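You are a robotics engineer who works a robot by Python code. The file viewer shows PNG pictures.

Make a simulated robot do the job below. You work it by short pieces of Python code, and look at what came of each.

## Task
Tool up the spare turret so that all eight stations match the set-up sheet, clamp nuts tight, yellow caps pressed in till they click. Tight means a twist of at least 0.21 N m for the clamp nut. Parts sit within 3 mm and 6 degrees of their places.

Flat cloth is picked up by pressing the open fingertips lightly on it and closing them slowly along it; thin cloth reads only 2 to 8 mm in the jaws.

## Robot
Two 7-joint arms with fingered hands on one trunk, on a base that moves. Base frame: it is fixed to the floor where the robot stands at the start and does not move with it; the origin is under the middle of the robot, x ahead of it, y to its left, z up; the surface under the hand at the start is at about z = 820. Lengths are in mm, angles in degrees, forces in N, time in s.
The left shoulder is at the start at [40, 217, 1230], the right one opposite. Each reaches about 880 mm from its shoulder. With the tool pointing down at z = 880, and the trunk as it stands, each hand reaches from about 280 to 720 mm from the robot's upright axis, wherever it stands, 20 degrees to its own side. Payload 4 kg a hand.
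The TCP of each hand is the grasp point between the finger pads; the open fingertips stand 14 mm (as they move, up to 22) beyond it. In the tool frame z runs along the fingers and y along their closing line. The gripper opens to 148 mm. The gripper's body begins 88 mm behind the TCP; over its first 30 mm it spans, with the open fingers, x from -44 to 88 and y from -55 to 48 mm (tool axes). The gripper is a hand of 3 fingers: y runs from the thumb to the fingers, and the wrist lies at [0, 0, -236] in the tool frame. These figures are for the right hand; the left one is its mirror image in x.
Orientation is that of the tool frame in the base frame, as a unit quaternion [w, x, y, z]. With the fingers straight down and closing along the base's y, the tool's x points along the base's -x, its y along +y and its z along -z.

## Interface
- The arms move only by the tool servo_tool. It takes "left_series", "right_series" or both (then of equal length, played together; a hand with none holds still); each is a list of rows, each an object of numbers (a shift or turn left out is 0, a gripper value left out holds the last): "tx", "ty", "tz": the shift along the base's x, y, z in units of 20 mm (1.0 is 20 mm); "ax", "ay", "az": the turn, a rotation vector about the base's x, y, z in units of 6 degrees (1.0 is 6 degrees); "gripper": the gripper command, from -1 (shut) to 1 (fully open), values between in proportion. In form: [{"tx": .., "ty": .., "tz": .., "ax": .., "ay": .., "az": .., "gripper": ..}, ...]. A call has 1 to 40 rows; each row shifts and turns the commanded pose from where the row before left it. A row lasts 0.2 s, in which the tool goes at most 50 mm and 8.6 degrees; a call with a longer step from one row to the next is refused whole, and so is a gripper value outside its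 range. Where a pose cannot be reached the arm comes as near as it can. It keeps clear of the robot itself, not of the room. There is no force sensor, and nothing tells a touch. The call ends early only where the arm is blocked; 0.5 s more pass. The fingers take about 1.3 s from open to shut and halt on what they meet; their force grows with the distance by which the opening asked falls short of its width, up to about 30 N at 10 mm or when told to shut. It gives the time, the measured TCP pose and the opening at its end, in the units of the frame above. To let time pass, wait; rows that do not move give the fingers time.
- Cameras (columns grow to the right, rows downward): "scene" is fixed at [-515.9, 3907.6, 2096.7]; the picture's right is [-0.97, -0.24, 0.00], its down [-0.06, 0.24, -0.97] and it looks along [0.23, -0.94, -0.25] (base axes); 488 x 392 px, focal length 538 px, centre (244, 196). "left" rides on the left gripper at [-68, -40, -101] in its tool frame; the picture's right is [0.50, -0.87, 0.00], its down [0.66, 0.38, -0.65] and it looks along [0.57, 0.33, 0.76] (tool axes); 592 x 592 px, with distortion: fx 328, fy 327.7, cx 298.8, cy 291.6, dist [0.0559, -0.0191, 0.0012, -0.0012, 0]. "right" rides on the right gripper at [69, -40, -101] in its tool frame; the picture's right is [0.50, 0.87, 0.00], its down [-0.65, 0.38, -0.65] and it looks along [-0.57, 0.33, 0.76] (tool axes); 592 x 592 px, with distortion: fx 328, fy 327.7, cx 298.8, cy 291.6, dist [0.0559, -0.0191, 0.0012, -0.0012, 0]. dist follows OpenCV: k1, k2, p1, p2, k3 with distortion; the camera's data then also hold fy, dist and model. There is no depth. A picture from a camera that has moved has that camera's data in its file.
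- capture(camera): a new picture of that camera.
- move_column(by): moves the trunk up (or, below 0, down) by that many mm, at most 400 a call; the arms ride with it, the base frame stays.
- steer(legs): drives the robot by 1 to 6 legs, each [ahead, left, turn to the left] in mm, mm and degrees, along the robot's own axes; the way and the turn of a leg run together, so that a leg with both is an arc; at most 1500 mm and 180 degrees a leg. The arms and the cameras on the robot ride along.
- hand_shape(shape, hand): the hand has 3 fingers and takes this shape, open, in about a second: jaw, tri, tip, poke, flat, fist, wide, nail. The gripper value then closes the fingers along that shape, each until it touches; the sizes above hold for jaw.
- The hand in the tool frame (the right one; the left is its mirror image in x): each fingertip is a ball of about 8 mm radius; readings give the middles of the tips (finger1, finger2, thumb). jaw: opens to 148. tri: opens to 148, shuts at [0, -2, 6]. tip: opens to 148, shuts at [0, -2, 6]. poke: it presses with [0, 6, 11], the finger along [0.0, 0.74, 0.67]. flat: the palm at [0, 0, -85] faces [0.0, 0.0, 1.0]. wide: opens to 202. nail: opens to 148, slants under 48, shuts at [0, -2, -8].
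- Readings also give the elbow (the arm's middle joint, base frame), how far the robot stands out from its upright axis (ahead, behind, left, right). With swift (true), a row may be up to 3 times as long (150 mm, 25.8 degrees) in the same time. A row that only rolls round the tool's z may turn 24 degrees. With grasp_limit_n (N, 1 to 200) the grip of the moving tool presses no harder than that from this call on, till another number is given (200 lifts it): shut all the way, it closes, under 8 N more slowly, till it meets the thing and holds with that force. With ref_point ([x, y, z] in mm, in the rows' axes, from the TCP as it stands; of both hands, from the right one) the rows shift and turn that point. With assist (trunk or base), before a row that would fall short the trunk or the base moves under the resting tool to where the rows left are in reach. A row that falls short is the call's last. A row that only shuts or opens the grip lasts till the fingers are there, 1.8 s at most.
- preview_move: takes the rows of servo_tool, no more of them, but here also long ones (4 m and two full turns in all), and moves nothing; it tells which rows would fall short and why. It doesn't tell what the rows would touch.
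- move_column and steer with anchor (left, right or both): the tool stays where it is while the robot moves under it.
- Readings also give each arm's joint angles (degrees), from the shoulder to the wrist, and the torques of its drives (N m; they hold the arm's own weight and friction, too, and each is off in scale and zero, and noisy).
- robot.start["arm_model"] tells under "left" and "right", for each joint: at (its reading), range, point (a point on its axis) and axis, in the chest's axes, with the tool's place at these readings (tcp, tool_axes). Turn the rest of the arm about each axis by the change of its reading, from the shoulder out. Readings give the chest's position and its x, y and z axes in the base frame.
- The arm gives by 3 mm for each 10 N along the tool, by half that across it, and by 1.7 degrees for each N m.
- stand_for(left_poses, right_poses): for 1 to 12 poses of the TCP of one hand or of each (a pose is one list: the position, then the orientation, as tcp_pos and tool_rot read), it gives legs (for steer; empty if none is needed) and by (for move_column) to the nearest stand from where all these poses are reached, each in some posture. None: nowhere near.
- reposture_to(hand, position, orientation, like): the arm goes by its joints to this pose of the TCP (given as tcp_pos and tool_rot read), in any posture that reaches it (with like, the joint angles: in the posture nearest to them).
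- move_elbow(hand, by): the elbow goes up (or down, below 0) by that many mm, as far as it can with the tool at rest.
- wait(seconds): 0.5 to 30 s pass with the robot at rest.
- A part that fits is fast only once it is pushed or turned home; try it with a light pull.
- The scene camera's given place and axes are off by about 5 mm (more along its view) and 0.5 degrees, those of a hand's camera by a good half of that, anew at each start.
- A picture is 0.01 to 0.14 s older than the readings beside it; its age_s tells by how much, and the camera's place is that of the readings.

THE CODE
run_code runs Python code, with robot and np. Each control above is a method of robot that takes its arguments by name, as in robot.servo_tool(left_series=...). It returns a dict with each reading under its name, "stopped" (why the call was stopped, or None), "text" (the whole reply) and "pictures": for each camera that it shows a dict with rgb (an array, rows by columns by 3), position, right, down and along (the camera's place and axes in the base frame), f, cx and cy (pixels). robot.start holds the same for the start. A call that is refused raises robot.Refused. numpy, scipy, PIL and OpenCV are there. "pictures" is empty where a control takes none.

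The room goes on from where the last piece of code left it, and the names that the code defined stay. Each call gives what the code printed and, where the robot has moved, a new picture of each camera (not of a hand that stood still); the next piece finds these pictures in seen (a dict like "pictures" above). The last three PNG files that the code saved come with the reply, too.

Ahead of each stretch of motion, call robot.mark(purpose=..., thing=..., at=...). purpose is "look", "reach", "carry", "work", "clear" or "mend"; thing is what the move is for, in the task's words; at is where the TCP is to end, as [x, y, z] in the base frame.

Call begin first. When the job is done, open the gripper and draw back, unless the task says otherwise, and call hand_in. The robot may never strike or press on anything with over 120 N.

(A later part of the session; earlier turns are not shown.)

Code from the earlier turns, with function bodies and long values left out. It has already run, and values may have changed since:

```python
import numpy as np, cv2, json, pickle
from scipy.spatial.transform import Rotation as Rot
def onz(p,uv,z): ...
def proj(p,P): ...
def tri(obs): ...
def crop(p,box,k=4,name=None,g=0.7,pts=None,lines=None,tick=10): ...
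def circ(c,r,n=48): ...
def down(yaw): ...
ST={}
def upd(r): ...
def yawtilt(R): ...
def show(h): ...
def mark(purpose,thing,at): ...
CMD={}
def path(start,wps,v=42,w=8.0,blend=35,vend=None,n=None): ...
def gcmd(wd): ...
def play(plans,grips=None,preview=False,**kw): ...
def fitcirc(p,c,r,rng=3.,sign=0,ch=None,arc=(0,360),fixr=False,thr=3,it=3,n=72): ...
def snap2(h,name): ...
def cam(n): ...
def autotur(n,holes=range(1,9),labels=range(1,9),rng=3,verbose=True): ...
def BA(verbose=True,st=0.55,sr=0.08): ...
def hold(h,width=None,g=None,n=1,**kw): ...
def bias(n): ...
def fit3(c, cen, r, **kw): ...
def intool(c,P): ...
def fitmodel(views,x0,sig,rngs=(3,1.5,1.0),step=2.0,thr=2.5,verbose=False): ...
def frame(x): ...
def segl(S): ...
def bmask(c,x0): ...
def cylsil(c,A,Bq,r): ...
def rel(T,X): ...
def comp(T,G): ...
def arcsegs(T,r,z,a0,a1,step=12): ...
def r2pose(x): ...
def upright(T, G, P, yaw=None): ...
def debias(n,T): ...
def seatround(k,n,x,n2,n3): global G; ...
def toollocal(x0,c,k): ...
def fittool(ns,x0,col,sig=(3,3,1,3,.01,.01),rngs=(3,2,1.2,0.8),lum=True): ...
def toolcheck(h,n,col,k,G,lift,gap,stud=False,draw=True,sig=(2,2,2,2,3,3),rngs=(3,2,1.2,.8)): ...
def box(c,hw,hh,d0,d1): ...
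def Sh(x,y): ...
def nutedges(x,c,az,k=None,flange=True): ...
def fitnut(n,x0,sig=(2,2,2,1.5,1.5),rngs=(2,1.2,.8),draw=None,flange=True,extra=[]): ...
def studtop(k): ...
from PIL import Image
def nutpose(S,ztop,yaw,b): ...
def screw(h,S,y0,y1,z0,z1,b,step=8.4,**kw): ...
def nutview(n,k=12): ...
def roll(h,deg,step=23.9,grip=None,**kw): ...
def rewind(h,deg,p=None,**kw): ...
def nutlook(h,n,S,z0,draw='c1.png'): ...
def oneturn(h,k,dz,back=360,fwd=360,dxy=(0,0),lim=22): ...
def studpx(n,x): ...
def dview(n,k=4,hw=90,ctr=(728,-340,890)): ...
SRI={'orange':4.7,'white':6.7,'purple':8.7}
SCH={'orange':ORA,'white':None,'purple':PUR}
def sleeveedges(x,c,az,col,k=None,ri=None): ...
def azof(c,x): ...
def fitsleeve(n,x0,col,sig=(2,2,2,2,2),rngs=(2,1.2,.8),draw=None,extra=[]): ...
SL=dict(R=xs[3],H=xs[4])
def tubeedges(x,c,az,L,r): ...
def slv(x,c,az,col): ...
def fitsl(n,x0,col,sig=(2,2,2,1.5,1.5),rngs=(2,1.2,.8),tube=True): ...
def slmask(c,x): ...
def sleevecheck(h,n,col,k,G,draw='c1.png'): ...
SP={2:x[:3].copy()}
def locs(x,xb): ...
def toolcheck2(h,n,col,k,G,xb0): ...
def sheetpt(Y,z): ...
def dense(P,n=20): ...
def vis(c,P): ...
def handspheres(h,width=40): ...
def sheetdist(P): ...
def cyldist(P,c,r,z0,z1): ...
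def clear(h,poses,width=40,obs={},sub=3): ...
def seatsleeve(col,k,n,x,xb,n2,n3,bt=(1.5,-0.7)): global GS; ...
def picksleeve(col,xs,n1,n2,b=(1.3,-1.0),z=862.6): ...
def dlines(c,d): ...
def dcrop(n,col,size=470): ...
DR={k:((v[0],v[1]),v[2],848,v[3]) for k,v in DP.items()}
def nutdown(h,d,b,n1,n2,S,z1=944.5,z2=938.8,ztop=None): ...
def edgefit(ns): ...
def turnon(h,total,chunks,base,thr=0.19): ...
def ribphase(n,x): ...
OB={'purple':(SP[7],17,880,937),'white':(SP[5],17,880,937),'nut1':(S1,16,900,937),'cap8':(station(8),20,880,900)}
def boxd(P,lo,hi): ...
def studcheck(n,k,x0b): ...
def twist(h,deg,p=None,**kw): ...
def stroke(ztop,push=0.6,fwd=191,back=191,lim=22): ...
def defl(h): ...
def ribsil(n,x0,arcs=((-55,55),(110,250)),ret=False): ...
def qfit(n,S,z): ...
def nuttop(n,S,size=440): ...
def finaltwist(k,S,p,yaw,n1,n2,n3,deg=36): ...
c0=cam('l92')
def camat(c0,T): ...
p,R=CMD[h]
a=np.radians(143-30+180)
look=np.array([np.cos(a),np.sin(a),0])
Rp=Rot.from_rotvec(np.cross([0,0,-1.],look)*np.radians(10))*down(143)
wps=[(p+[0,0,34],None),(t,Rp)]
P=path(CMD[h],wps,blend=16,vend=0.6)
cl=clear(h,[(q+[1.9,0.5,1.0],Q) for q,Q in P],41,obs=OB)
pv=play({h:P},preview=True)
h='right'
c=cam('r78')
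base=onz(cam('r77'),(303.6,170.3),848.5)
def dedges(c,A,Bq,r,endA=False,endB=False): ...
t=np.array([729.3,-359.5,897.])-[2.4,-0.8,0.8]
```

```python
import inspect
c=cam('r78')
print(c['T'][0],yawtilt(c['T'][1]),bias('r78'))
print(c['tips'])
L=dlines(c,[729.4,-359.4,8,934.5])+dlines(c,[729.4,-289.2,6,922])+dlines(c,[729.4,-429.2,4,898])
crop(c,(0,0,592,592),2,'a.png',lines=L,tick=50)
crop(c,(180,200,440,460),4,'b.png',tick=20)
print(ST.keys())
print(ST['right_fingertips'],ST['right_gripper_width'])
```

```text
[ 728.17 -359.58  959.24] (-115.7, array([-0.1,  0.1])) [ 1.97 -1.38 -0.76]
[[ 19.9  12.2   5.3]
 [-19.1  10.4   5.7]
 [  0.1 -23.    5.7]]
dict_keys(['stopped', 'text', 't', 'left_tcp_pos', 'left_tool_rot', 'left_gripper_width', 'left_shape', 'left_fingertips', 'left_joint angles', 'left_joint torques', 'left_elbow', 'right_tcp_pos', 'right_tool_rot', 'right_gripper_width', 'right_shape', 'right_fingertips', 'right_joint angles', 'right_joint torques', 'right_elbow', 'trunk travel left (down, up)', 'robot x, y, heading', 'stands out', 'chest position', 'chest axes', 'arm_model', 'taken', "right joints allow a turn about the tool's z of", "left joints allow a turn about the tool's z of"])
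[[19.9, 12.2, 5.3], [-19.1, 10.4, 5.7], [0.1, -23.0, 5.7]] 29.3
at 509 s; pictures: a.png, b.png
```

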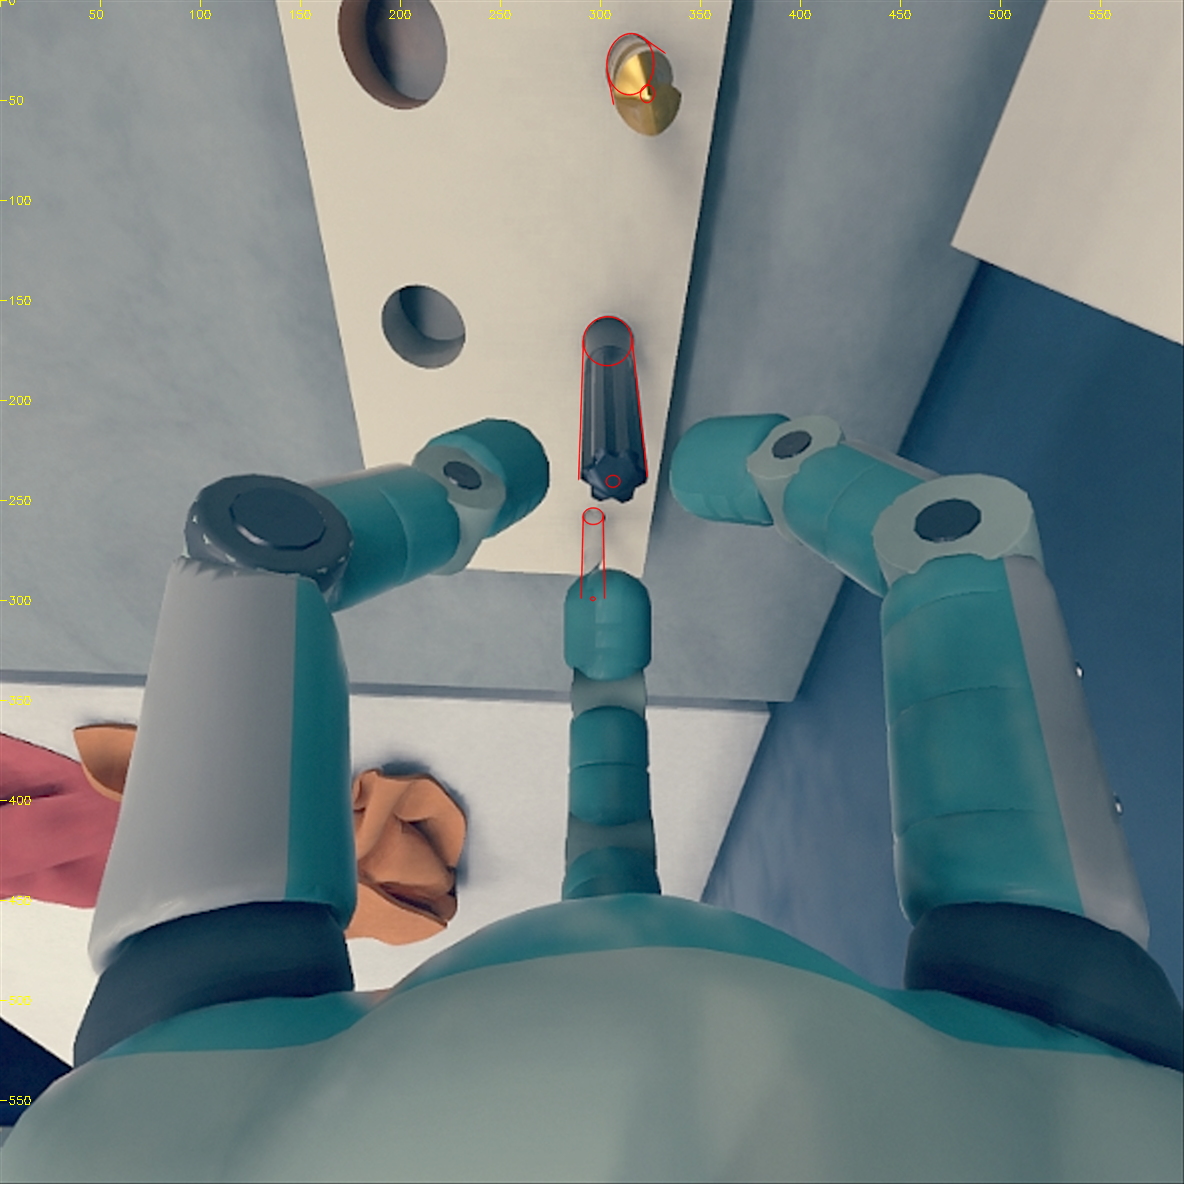

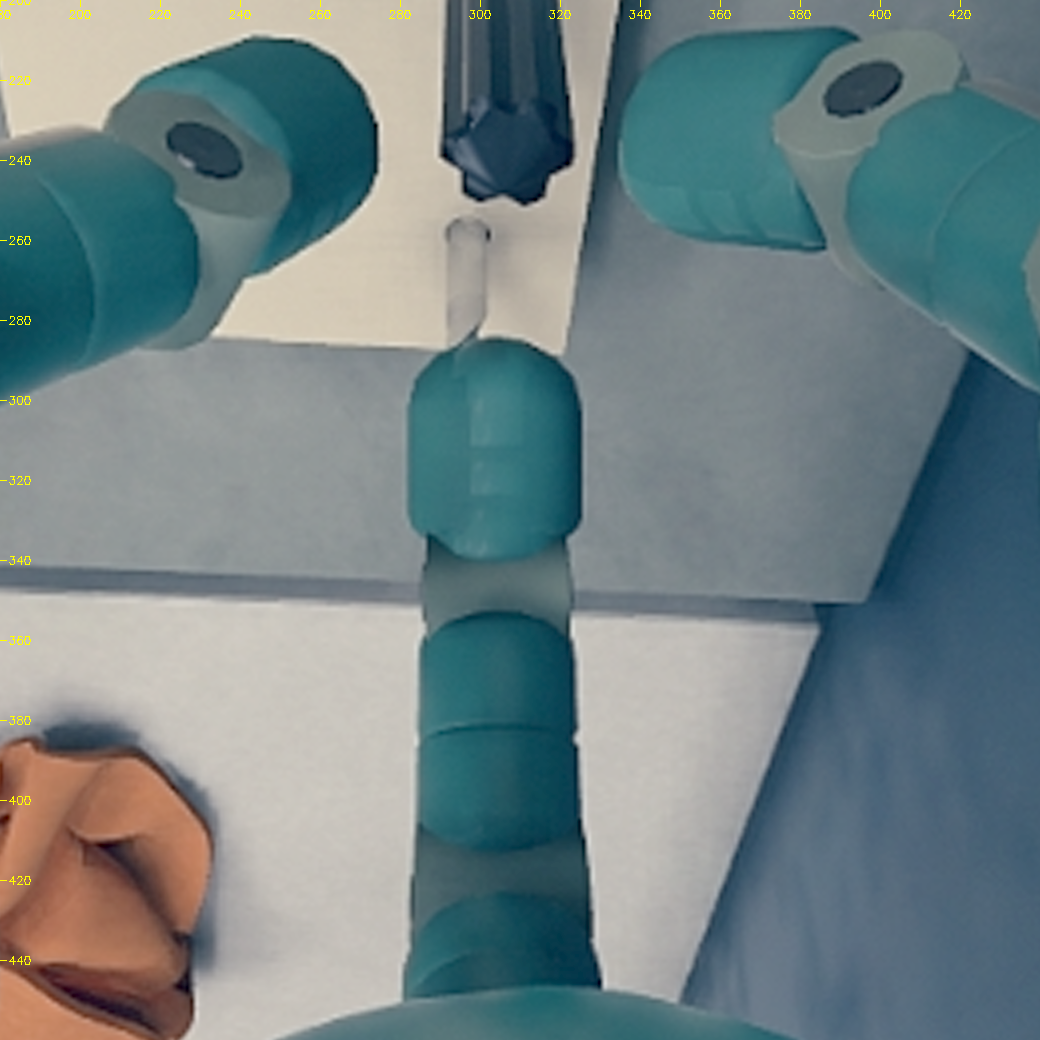

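```python
h='right'
t=np.array([729.3,-359.5,897])-np.array([2.4,-0.8,0.8])
pp=path(CMD[h],[(t,None)],v=20,vend=8)
print(len(pp),clear(h,pp,30,obs={k:v for k,v in DR.items() if k!='black'}))
mark('reach','black reamer',t)
play({h:pp}); show(h)
snap2(h,'r79'); c=cam('r79'); print(c['T'][0],yawtilt(c['T'][1]),bias('r79'))
L=dlines(c,[729.4,-359.4,8,934.5])
crop(c,(180,130,440,430),4,'b.png',lines=L,tick=20)
```

```text
5 {'sheet': (19.6, [727, -359, 896]), 'gold': (38.9, [727, -359, 896]), 'silver': (19.2, [727, -359, 896])}
right 4 rows -> [ 730.32 -360.14  895.7 ] err [ 3.42 -1.44 -0.5 ] [ 0.16 -0.01  0.41] w 29.3 t 510.7
right pos [ 730.32 -360.14  895.7 ] yaw,tilt (-115.6, array([0. , 0.2])) w 29.3 J [92.7, 33.2, -121.1, 56.0, -92.8, 79.3, -158.5] stop None t 510.7
[ 729.49 -360.06  895.82] (-115.7, array([-0.1,  0.1])) [ 2.59 -1.36 -0.38]
at 511 s; pictures: scene, right, b.png
```

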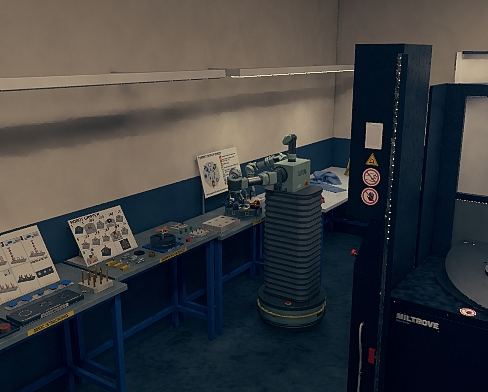

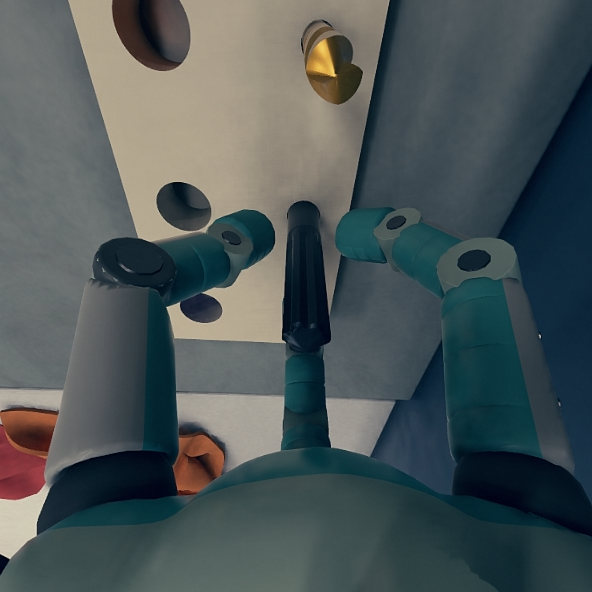

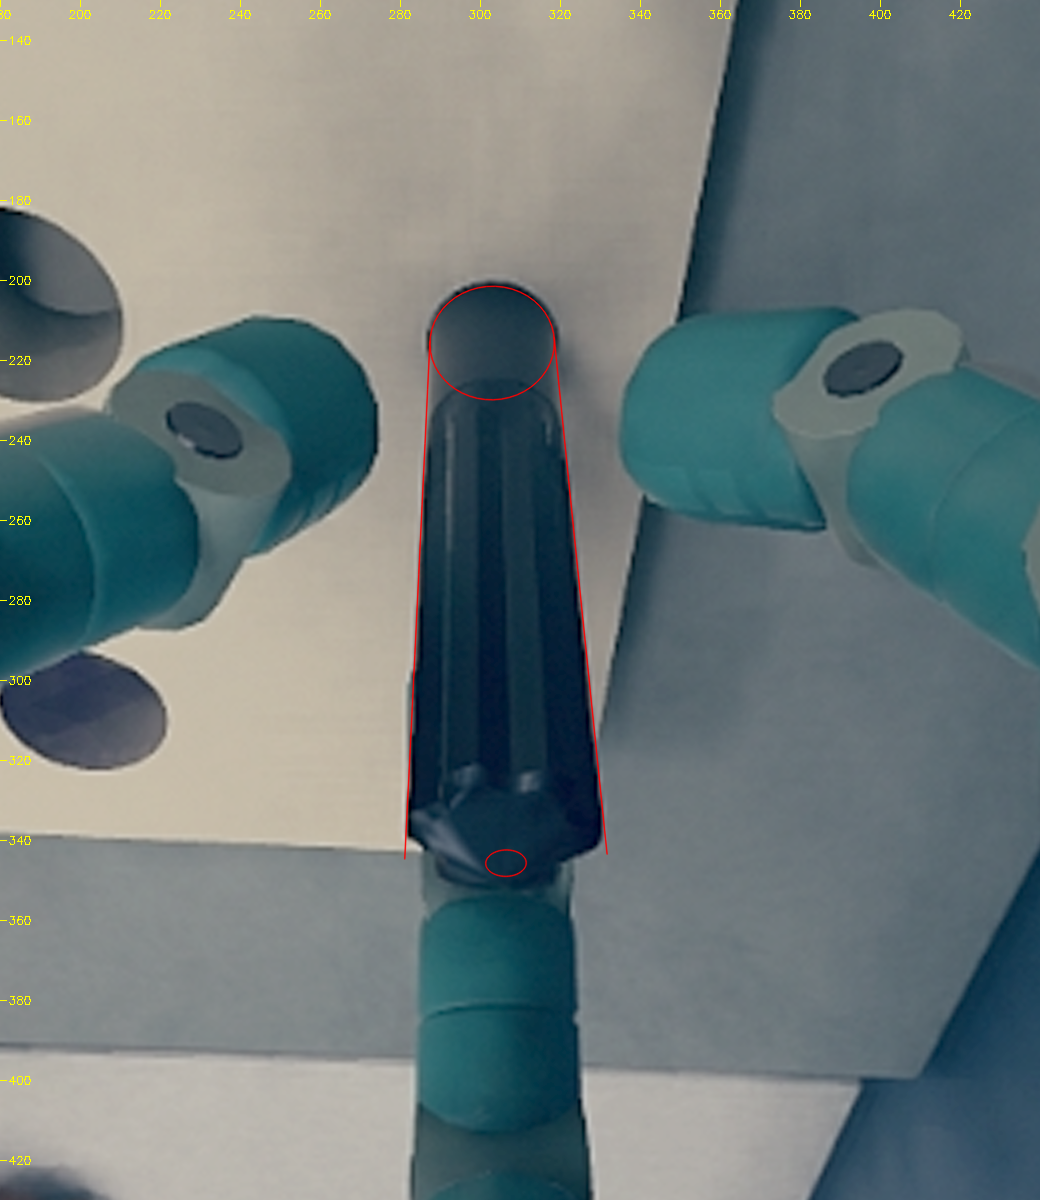

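```python
mark('reach','black reamer',CMD[h][0])
hold(h,g=-1,grasp_limit_n=12)
show(h)
snap2(h,'r80'); c=cam('r80'); print(c['T'][0],yawtilt(c['T'][1]),bias('r80'))
L=dlines(c,[729.4,-359.4,8,932])
crop(c,(200,160,420,400),4,'b.png',lines=L,tick=20)
```

```text
right grip -> 11.9 [[12.6, 6.7, 4.9], [-11.4, 5.7, 5.9], [-0.3, -12.9, 5.6]] None t 512.7
right pos [ 729.87 -360.08  896.3 ] yaw,tilt (-115.6, array([0. , 0.2])) w 11.9 J [92.8, 33.3, -121.1, 56.3, -92.9, 79.2, -158.2] stop None t 512.7
[ 729.18 -360.15  896.01] (-115.7, array([-0. ,  0.1])) [ 2.28 -1.45 -0.19]
at 513 s; pictures: scene, right, b.png
```

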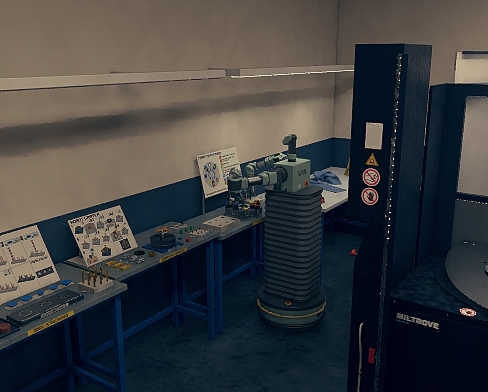

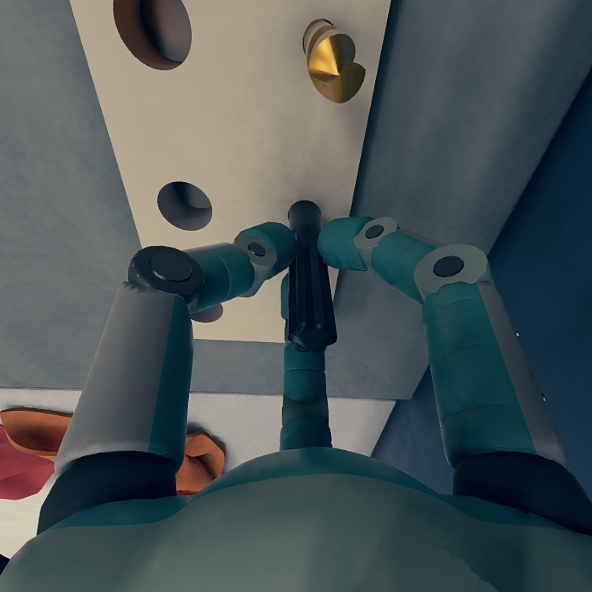

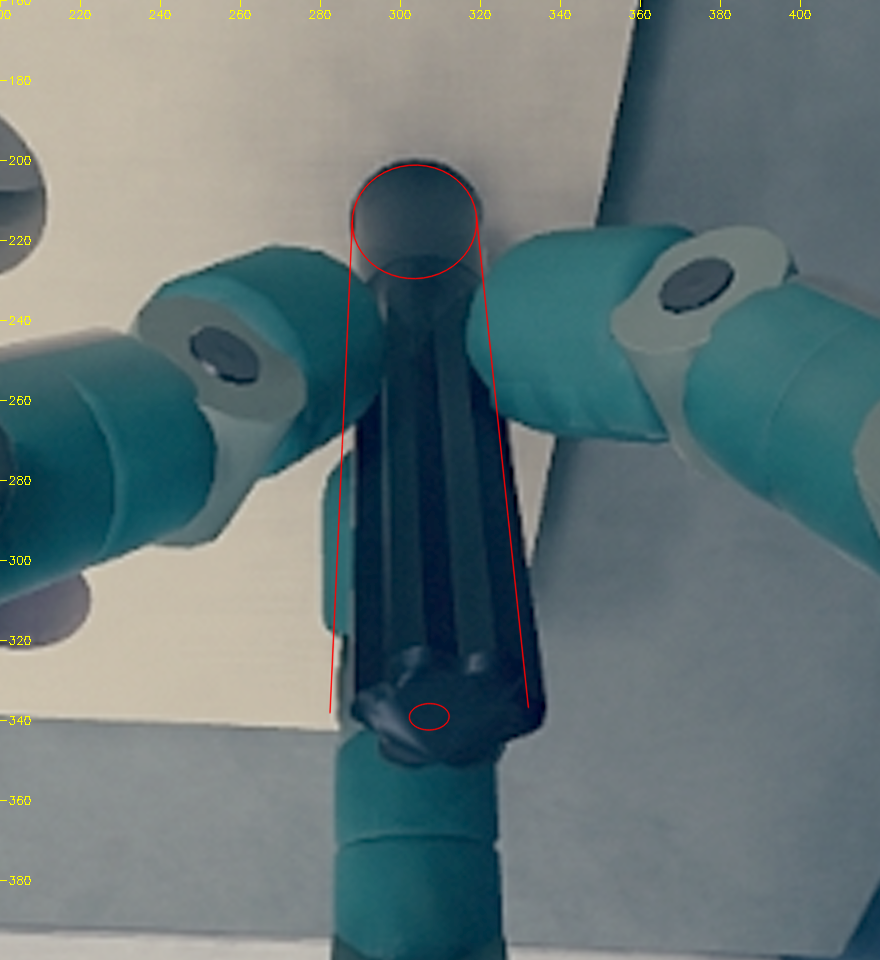

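```python
p0=CMD[h][0].copy()
wp=[p0+[0.4,0.3,6],p0+[0.6,0.4,16],p0+[0.6,0.4,28],p0+[0.6,0.4,42],p0+[0.6,0.4,54]]
pp=[CMD[h]]+[(p,CMD[h][1]) for p in wp]
mark('carry','black reamer',wp[-1])
play({h:pp}); show(h)
snap2(h,'r81'); c=cam('r81'); print(c['T'][0],yawtilt(c['T'][1]),bias('r81'),c['tips'].tolist())
crop(c,(230,160,390,380),5,'b.png',tick=20,g=0.5)
```

```text
right 5 rows -> [ 731.48 -357.48  952.2 ] err [3.98 0.82 2.  ] [ 0.16 -0.01  0.41] w 12.0 t 514.8
right pos [ 731.48 -357.48  952.2 ] yaw,tilt (-115.6, array([0. , 0.2])) w 12.0 J [99.1, 34.0, -121.9, 58.9, -93.3, 84.8, -159.4] stop None t 514.8
[ 730.44 -358.21  950.96] (-115.7, array([-0. ,  0.1])) [2.94 0.09 0.76] [[12.6, 6.7, 4.9], [-11.4, 5.7, 5.9], [-0.5, -12.3, 4.8]]
at 515 s; pictures: scene, right, b.png
```

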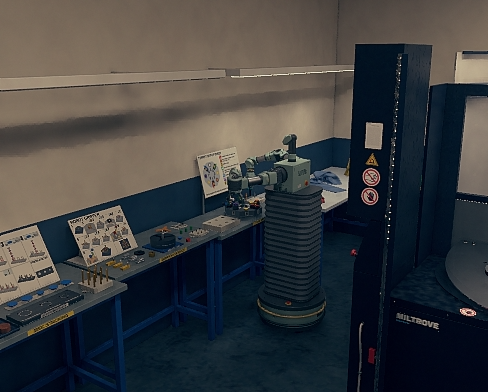

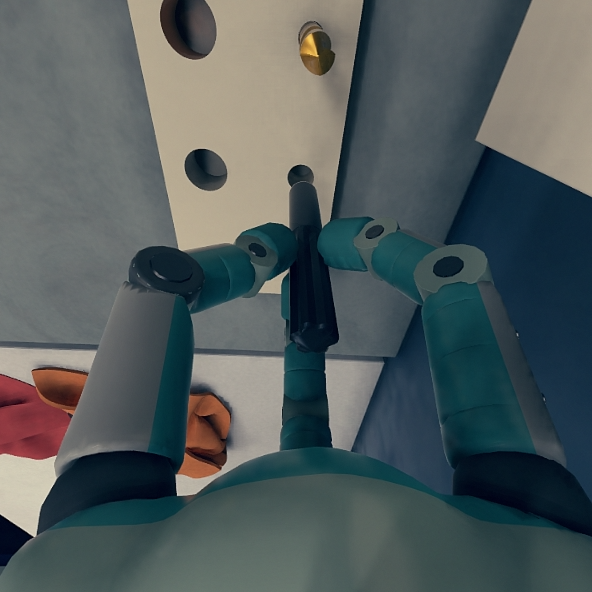

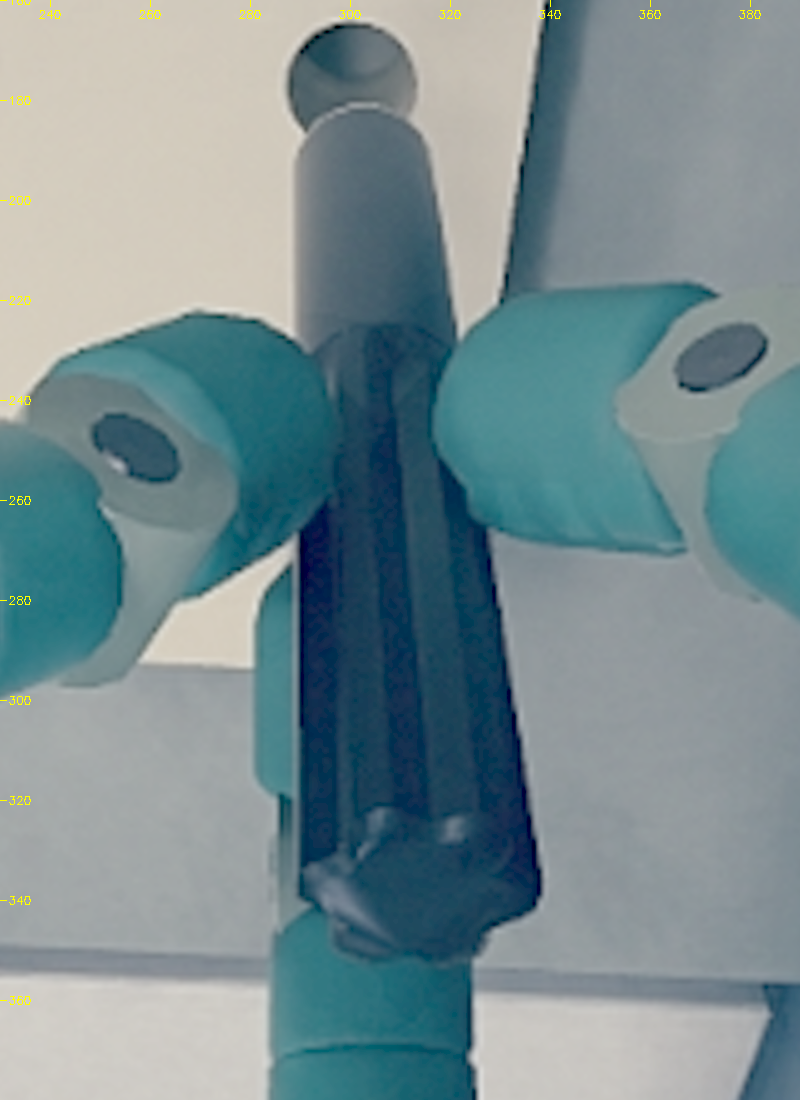

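```python
c=cam('r81')
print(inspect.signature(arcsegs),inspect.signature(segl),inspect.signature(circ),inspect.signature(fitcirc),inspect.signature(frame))
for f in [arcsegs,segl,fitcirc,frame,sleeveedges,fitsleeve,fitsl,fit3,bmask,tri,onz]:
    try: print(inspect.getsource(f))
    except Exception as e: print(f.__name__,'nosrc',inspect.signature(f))
L=[circ(np.array([729.4,-359.4,848.5]),8.4)]+[circ(np.array([729.4,-359.4,z]),8.4) for z in (828.5,823.5)]
crop(c,(275,150,330,205),16,'b.png',tick=5,g=0.6,lines=L)
```

```text
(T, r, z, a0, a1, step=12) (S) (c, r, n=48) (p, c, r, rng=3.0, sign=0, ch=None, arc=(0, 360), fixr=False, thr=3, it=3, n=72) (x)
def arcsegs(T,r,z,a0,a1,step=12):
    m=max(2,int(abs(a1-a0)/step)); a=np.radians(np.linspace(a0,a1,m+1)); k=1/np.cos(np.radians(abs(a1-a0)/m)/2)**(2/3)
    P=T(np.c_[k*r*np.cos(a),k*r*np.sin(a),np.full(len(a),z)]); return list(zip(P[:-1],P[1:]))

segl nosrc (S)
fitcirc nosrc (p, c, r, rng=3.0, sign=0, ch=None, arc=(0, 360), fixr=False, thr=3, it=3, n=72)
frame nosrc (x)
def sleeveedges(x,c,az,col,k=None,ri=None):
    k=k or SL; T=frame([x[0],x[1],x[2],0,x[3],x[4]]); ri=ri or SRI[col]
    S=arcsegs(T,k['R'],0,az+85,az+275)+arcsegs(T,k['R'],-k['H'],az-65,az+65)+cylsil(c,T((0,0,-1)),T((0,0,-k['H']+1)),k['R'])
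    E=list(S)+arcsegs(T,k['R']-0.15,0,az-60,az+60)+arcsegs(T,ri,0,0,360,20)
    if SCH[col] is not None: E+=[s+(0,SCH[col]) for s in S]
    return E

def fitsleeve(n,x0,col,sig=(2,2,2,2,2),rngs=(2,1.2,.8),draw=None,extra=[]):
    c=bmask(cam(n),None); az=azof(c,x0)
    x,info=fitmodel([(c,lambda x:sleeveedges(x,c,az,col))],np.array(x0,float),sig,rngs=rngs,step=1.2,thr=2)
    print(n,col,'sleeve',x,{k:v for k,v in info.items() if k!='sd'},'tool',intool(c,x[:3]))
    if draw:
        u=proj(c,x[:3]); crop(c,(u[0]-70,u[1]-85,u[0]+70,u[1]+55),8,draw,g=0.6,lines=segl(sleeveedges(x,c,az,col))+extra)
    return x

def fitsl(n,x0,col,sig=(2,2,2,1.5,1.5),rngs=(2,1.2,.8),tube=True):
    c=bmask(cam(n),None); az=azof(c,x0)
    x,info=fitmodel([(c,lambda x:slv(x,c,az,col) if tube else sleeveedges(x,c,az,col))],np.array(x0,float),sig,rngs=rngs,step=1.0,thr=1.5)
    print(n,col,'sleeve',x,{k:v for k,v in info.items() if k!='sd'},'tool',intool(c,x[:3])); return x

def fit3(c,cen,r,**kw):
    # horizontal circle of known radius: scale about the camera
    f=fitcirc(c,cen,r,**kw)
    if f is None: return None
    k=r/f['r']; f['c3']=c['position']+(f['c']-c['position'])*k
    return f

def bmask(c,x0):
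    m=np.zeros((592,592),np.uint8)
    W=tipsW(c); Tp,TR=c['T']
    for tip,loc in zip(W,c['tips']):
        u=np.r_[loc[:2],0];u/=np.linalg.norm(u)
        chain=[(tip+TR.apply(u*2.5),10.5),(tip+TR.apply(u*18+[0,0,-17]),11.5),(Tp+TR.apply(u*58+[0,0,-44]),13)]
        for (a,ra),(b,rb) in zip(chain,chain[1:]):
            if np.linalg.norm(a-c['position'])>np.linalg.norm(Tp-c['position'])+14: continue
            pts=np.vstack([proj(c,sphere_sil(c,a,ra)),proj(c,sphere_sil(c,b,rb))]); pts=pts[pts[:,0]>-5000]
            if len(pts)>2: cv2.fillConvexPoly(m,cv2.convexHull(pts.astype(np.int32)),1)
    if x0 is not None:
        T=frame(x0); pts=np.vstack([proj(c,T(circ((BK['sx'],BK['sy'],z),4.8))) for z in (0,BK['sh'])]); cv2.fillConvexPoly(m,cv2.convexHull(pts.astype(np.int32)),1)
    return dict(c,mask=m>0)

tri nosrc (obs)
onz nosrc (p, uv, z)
at 515 s; pictures: b.png
```

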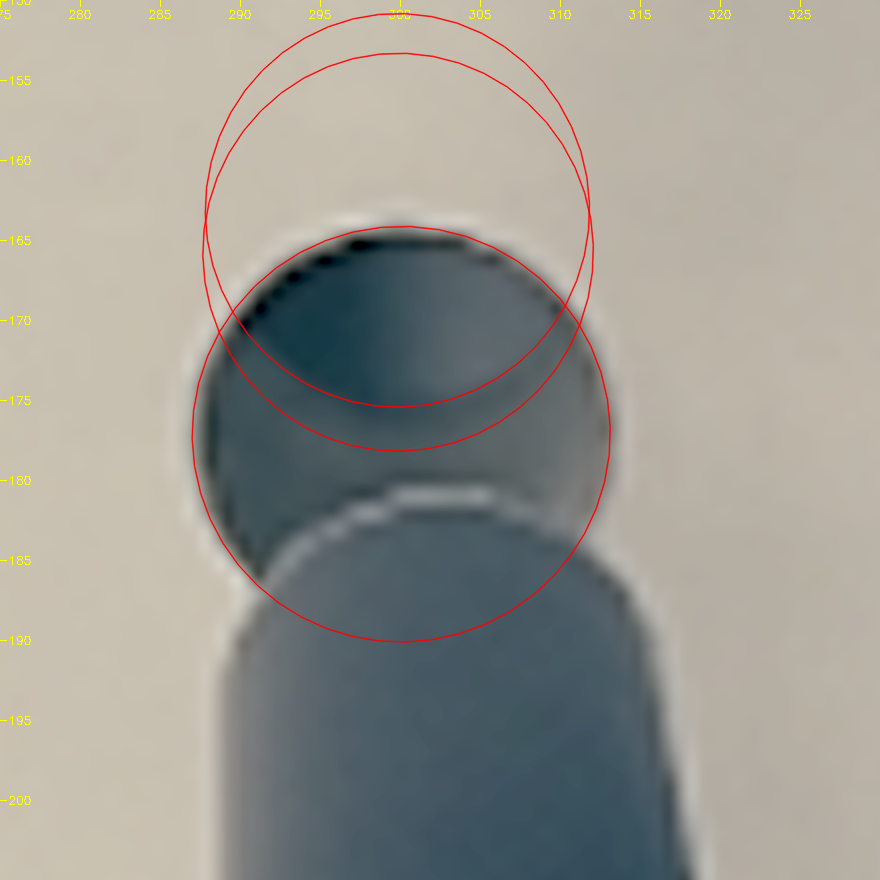

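```python
def dredges(x,c,az,r,segs,bottom=True):
    T=frame([x[0],x[1],x[2],0,x[3],x[4]])
    E=[]
    for a,b in segs: E+=cylsil(c,T((0,0,a)),T((0,0,b)),r)
    if bottom: E+=arcsegs(T,r,0,az-70,az+70)
    return E
def fitdr(n,x0,r,segs,sig=(2,2,0.7,3,3),rngs=(3,1.5,1),bottom=True,draw=None,box=None,mask=True,extra=[]):
    c=bmask(cam(n),None) if mask else cam(n); az=azof(c,x0)
    x,info=fitmodel([(c,lambda x:dredges(x,c,az,r,segs,bottom))],np.array(x0,float),sig,rngs=rngs,step=1.0,thr=1.5)
    T=frame([x[0],x[1],x[2],0,x[3],x[4]])
    print(n,'drill',x,info,'tool',intool(c,x[:3]),'at grip',intool(c,T((0,0,c['T'][0][2]-7-x[2]))))
    if draw: crop(c,box or (230,150,390,380),5,draw,g=0.5,tick=20,lines=segl(dredges(x,c,az,r,segs,bottom))+extra)
    return x
c=cam('r81')
x81=fitdr('r81',[729.8,-358.2,c['T'][0][2]-72,0,1.5],8,[(1,40),(60,104)],draw='b.png',sig=(2,2,0.7,3,3),rngs=(4,2,1))
x81b=fitdr('r81',x81,8,[(1,40),(60,104)],sig=(2,2,5,3,3),rngs=(1.5,1))
T=frame([*x81[:3],0,*x81[3:]])
print(T((0,0,108))-T((0,0,0)))
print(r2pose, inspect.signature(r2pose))
```

```text
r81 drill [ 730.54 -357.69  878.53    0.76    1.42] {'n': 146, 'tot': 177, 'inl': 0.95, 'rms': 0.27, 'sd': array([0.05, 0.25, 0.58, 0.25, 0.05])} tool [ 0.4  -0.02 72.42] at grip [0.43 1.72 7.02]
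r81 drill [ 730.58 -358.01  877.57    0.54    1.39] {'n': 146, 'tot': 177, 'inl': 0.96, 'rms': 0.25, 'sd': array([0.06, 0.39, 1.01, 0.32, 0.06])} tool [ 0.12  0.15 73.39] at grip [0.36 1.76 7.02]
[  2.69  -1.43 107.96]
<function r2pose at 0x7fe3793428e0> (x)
at 515 s; pictures: b.png
```

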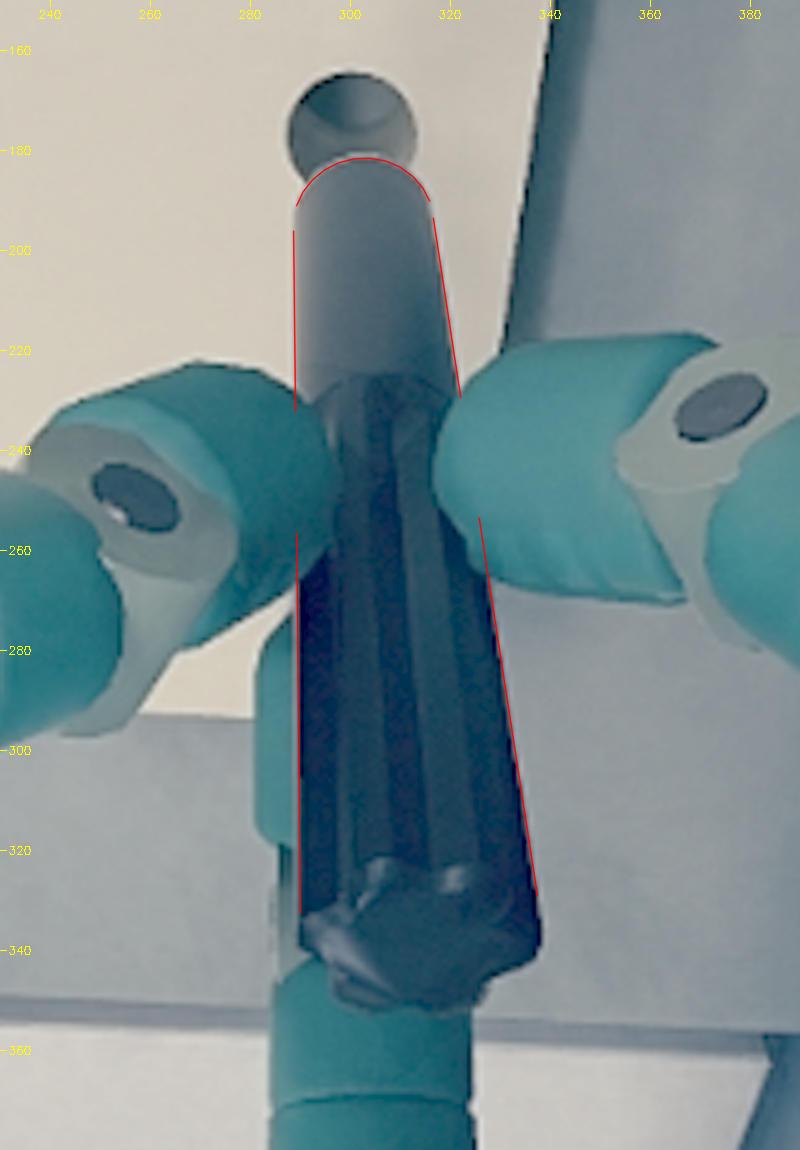

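```python
for i in range(60,79):
    try:
        c=cam('r%d'%i); print(i,np.round(c['T'][0],1),round(yawtilt(c['T'][1])[0]%360,1),np.round(yawtilt(c['T'][1])[1],1), None if c['cmd'] is None else np.round(bias('r%d'%i),1), None if c['cmd'] is None else np.round(np.degrees((c['T'][1]*c['cmd'][1].inv()).as_rotvec()),2))
    except Exception as e: print(i,e)
def xpose(x): return (np.array(x[:3],float),Rot.from_rotvec(np.radians([x[3],x[4],0])))
c=cam('r81'); X=xpose(x81); print(X[1].apply([0,0,108]))
Gd=rel(c['T'],X)
```

```text
60 [ 670.5 -287.5  908.4] 250.3 [-0.3  0.2] [1.3 0.3 0.6] [0.15 0.31 0.31]
61 [ 501.7 -104.3  968.9] 256.3 [-0.6  0.4] [ 3.1 -1.9  0. ] [0.16 0.2  0.25]
62 [ 497.5 -101.4  966. ] 256.3 [-0.6  0.3] [ 1.5 -0.5  1. ] [0.09 0.19 0.32]
63 [ 498.6 -102.5  957. ] 256.3 [-0.8  0.4] None None
64 [ 498.7 -102.3  940.4] 256.3 [-0.5  0.3] None None
65 [ 670.6 -361.6  903.8] 250.2 [0.  0.1] [ 1.4 -2.4  0.8] [ 0.12 -0.02  0.24]
66 [ 669.9 -357.8  864. ] 250.3 [0.2 0.1] [1.8 0.1 1.4] [ 0.13 -0.16  0.28]
67 [ 668.9 -358.5  906.6] 250.2 [-0.   0.1] [ 0.7 -0.5  0. ] [0.11 0.04 0.2 ]
68 [694.6 -22.9 967.9] 268.4 [-1.4 -0.1] [ 2.2 -1.1 -0.9] [-0.03  0.15  0.4 ]
69 [692.3 -22.1 955.3] 268.5 [-0.3 -0.4] None None
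70 [692.1 -22.1 939.9] 268.6 [-0.2 -0.4] None None
71 [ 670.5 -428.2  901.1] 248.6 [-0.1  0.1] [ 2.1 -0.4 -0.9] [0.13 0.11 0.58]
72 [ 671.  -429.5  865.1] 248.6 [-0.1  0.1] [ 3.5 -0.5  1.5] [0.05 0.06 0.58]
73 [ 669.3 -430.2  907.1] 248.6 [-0.   0.1] [ 1.8 -1.2 -0.5] [0.11 0.03 0.56]
74 [578.6  89.3 971.3] 250.5 [-0.3  0.3] [ 2.8 -0.6  1.7] [ 0.03 -0.04  0.49]
75 [577.7  88.5 955.9] 250.6 [-1.1  0.3] None None
76 [578.   88.3 940.3] 250.6 [-0.9  0.3] None None
77 [ 728.6 -359.8  959.6] 244.3 [-0.1  0. ] [ 2.4 -1.6 -0.4] [0.03 0.1  0.35]
78 [ 728.2 -359.6  959.2] 244.3 [-0.1  0.1] [ 2.  -1.4 -0.8] [0.08 0.05 0.28]
[  2.69  -1.43 107.96]
at 515 s; pictures: none, as the robot has not moved
```

```python
P7=np.array([577.7,87.9,936.2])
Tt=upright(c['T'],Gd,P7+[0,0,5],yaw=250)
Tc=debias('r81',Tt); print(Tt[0],yawtilt(Tt[1]),Tc[0],yawtilt(Tc[1]))
Tc=(Tt[0]-np.array([2.6,-0.3,1.0]),Tc[1])
wps=[(np.array([700,-350,1020.]),None),(np.array([615,-190,1042.]),None),(np.r_[Tc[0][0]+2,Tc[0][1]-14,1042.],Tc[1]),Tc]
pp=path(CMD[h],wps,v=42,vend=10)
for p,R in pp: print(np.round(p),np.round(p+R.apply(Gd[0])),round(yawtilt(R)[0]%360,1))
OB['orange']=(SP[2],17,880,937)
ob={k:(tuple(np.array(v[0])[:2]),)+tuple(v[1:]) for k,v in {**OB,**{k:v for k,v in DR.items() if k!='black'}}.items()}
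print(clear(h,pp,14,obs=ob))
play({h:pp},preview=True)
```

```text
[ 575.77   88.15 1013.6 ] (-110.0, array([ 1.4, -0.5])) [ 572.82   88.06 1012.84] (-110.3, array([ 1.5, -0.6]))
[ 728. -358.  950.] [ 728. -358.  878.] 244.0
[ 721. -356.  967.] [ 721. -356.  895.] 244.0
[ 708. -352.  997.] [ 709. -351.  925.] 244.0
[ 689. -328. 1022.] [ 689. -328.  950.] 244.0
[ 669. -292. 1028.] [ 669. -292.  956.] 244.0
[ 650. -256. 1033.] [ 650. -256.  960.] 244.0
[ 631. -220. 1038.] [ 631. -220.  965.] 244.0
[ 616. -182. 1041.] [ 616. -182.  969.] 244.1
[ 608. -142. 1042.] [ 608. -142.  970.] 245.0
[ 602. -102. 1042.] [ 602. -102.  970.] 245.9
[ 596.  -61. 1042.] [597. -61. 970.] 246.8
[ 589.  -21. 1042.] [591. -21. 970.] 247.7
[ 583.   20. 1042.] [585.  20. 970.] 248.5
[ 577.   60. 1038.] [579.  60. 966.] 249.4
[ 573.   88. 1013.] [575.  88. 940.] 249.7
{'sheet': (17.9, [713, -353, 987]), 'purple': (59.6, [573, 88, 1013]), 'white': (111.0, [594, -48, 1042]), 'nut1': (127.9, [589, -21, 1042]), 'cap8': (108.7, [573, 88, 1013]), 'nut6': (87.1, [573, 88, 1013]), 'nut4': (94.6, [604, -115, 1042]), 'orange': (113.7, [602, -102, 1042]), 'gold': (51.1, [728, -358, 950]), 'silver': (60.3, [728, -358, 950])}
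14 rows; every row is in reach
right fingertips at the last pose, as now bent (base frame): [[585.0, -109.0, 1008.0], [568.0, -126.0, 1007.0], [562.0, -106.0, 1008.0]]
at 515 s; pictures: scene
```

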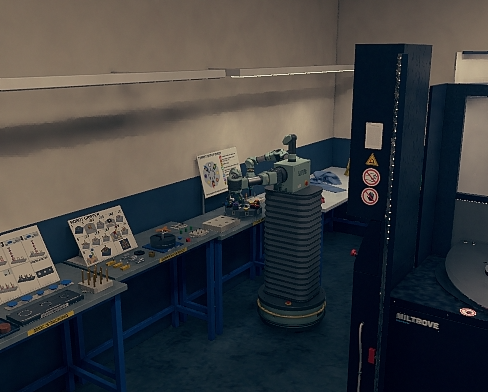

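```python
e=Tc[0]+[0,0,1.5]
pp2=pp[:-2]+[(np.array([577.5,54,1040.]),pp[-2][1]),(np.array([574.5,78,1033.]),Tc[1]),(e+[0,-1.5,9],Tc[1]),(e+[0,0,3],Tc[1]),(e,Tc[1])]
mark('carry','black reamer',e)
play({h:pp2}); show(h)
snap2(h,'r82'); snap2('left','l94'); c=cam('r82'); print(c['T'][0],yawtilt(c['T'][1]),bias('r82'),c['tips'].tolist())
X=comp(c['T'],Gd); print(X[0],X[1].apply([0,0,100]))
crop(c,(250,130,360,260),8,'b.png',tick=10,g=0.6,lines=[circ(P7,8.3),circ(P7,16.9),circ(X[0],8)])
cl=cam('l94'); u=proj(cl,P7)
crop(cl,(u[0]-50,u[1]-70,u[0]+50,u[1]+40),8,'a.png',tick=10,g=0.6,lines=[circ(P7,8.3),circ(P7,16.9),circ(X[0],8)])
```

```text
right 17 rows -> [ 574.52   90.13 1014.8 ] err [1.35 1.68 0.7 ] [0.05 0.11 0.45] w 11.6 t 519.0
right pos [ 574.52   90.13 1014.8 ] yaw,tilt (-109.8, array([ 1.4, -0.6])) w 11.6 J [106.0, -5.7, -108.6, 81.7, -97.8, 87.3, -103.0] stop None t 519.0
[ 574.39   88.98 1014.87] (-109.9, array([ 1.4, -0.6])) [1.23 0.53 0.77] [[12.6, 8.3, 5.0], [-11.4, 5.7, 5.9], [-0.4, -11.0, 5.0]]
[576.28  88.62 942.47] [  0.06   0.15 100.  ]
at 519 s; pictures: scene, right, b.png, a.png
```

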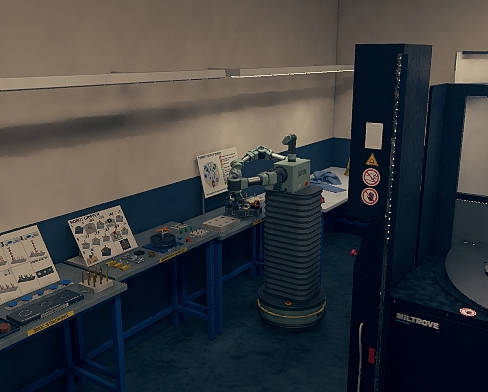

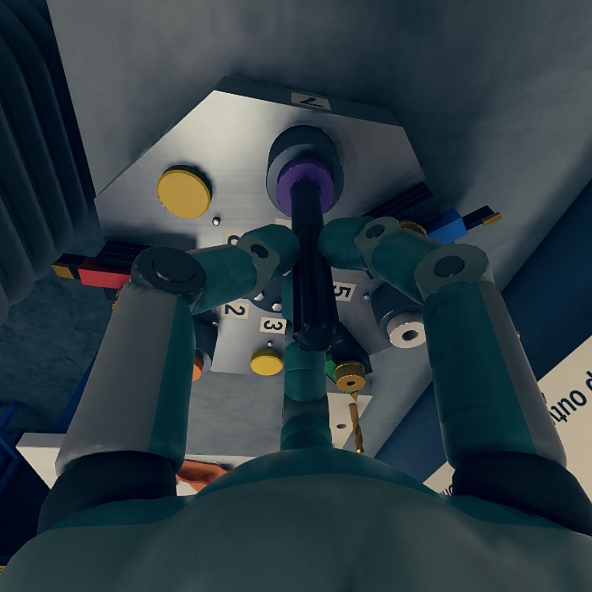

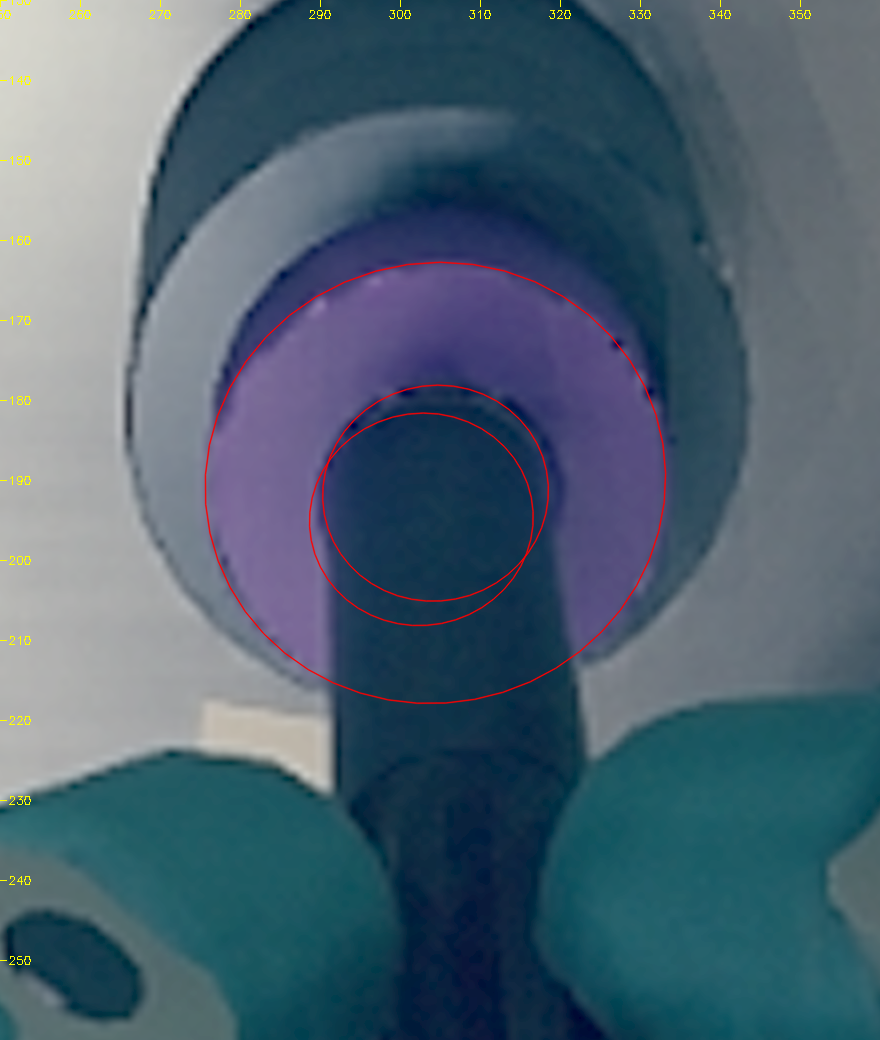

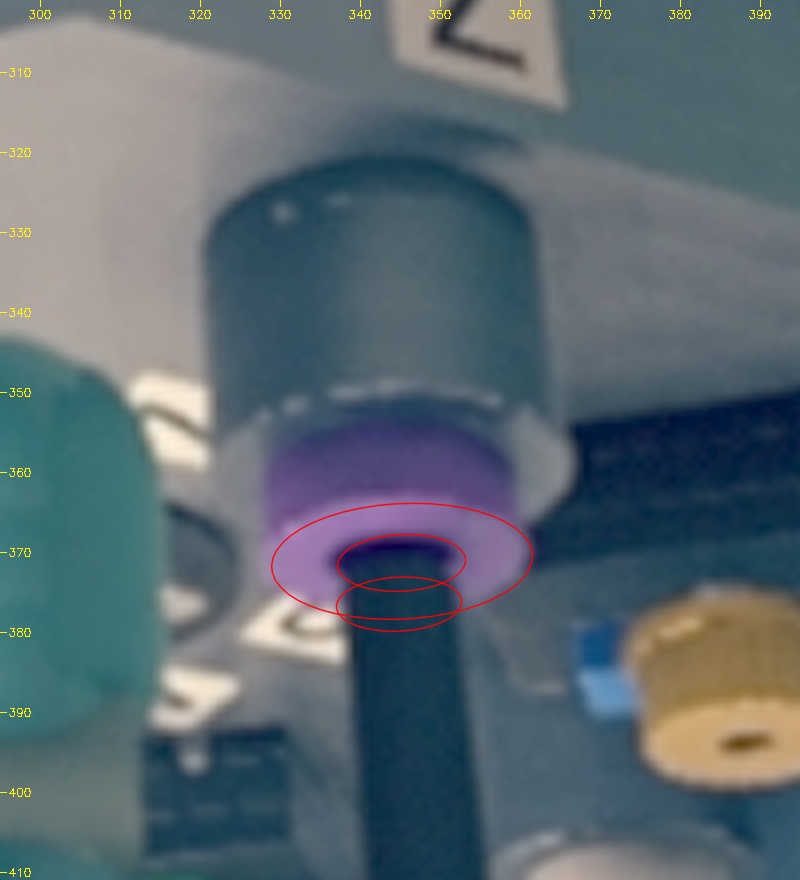

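```python
def shiftcam(c,d):
    c=dict(c); c['position']=c['position']+d; return c
def relcams(nr,nl,P,col):
    out=[]
    for n in (nr,nl):
        c=cam(n); c=dict(c); az=azof(c,P)
        m=np.zeros((592,592),np.uint8)
        r=SRI[col]+2.0
        pts=np.vstack([proj(c,circ(P+[0,0,z],r)) for z in (0,60)]); cv2.fillConvexPoly(m,cv2.convexHull(pts.astype(np.int32)),1)
        c['mask']=(m>0)|(bmask(c,None)['mask'] if n==nr else False)
        v=P-c['position']; v/=np.linalg.norm(v); e1=np.cross(v,[0,0,1.]); e1/=np.linalg.norm(e1); e2=np.cross(v,e1)
        def ef(x):
            q=P+e1*x[0]+e2*x[1]
            return sleeveedges(np.r_[q,0,0],c,az,col)
        x,info=fitmodel([(c,ef)],np.zeros(2),(2,2),rngs=(2.5,1.5,1),step=1.0,thr=1.5)
        d=e1*x[0]+e2*x[1]; print(n,'sleeve seen off by',d,info)
        c2=shiftcam(cam(n),-d); 
        if 'T' in c2: c2['T']=(c2['T'][0]-d,c2['T'][1])
        out.append(c2)
    return out
print(SRI,SL,SCH)
cr,cl=relcams('r82','l94',P7,'purple')
def fitdr2(cs,x0,r,segsl,sig=(2,2,3,3,3),rngs=(3,1.5,1),bottom=(True,True)):
    V=[]
    for c,sg,b in zip(cs,segsl,bottom):
        az=azof(c,x0); V.append((c,(lambda x,c=c,az=az,sg=sg,b=b:dredges(x,c,az,r,sg,b))))
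    x,info=fitmodel(V,np.array(x0,float),sig,rngs=rngs,step=1.0,thr=1.5); print('drill',x,info)
    return x,V
x82,V=fitdr2([bmask(cr,None),cl],[577.5,88.8,940.5,0,0],8,[[(6,40),(60,104)],[(3,45)]],rngs=(2,1.2,1))
crop(cr,(255,150,355,360),5,'b.png',tick=10,g=0.4,lines=segl(V[0][1](x82))+[circ(P7,8.3),circ(P7,16.9)])
u=proj(cl,P7)
crop(cl,(u[0]-50,u[1]-30,u[0]+50,u[1]+130),7,'a.png',tick=10,g=0.5,lines=segl(V[1][1](x82))+[circ(P7,8.3),circ(P7,16.9)])
print(intool(cr,x82[:3]))
```

```text
{'orange': np.float64(4.234760594553339), 'white': 6.4, 'purple': 8.4} {'R': np.float64(16.879029331296802), 'H': np.float64(10.79061006888201), 'L': 34.2, 'r': 12.43} {'orange': (1, -0.2, -0.8), 'white': None, 'purple': (0.5, -1.2, 0.8)}
r82 sleeve seen off by [ 0.21 -0.13  0.09] {'n': 161, 'tot': 248, 'inl': 0.88, 'rms': 0.52, 'sd': array([0.04, 0.04])}
l94 sleeve seen off by [-0.85 -0.18 -0.63] {'n': 144, 'tot': 248, 'inl': 0.94, 'rms': 0.35, 'sd': array([0.08, 0.07])}
drill [577.25  88.92 936.99   0.61   0.11] {'n': 220, 'tot': 259, 'inl': 0.88, 'rms': 0.46, 'sd': array([0.06, 0.17, 0.23, 0.22, 0.07])}
[ 0.97  0.89 77.85]
at 519 s; pictures: b.png, a.png
```

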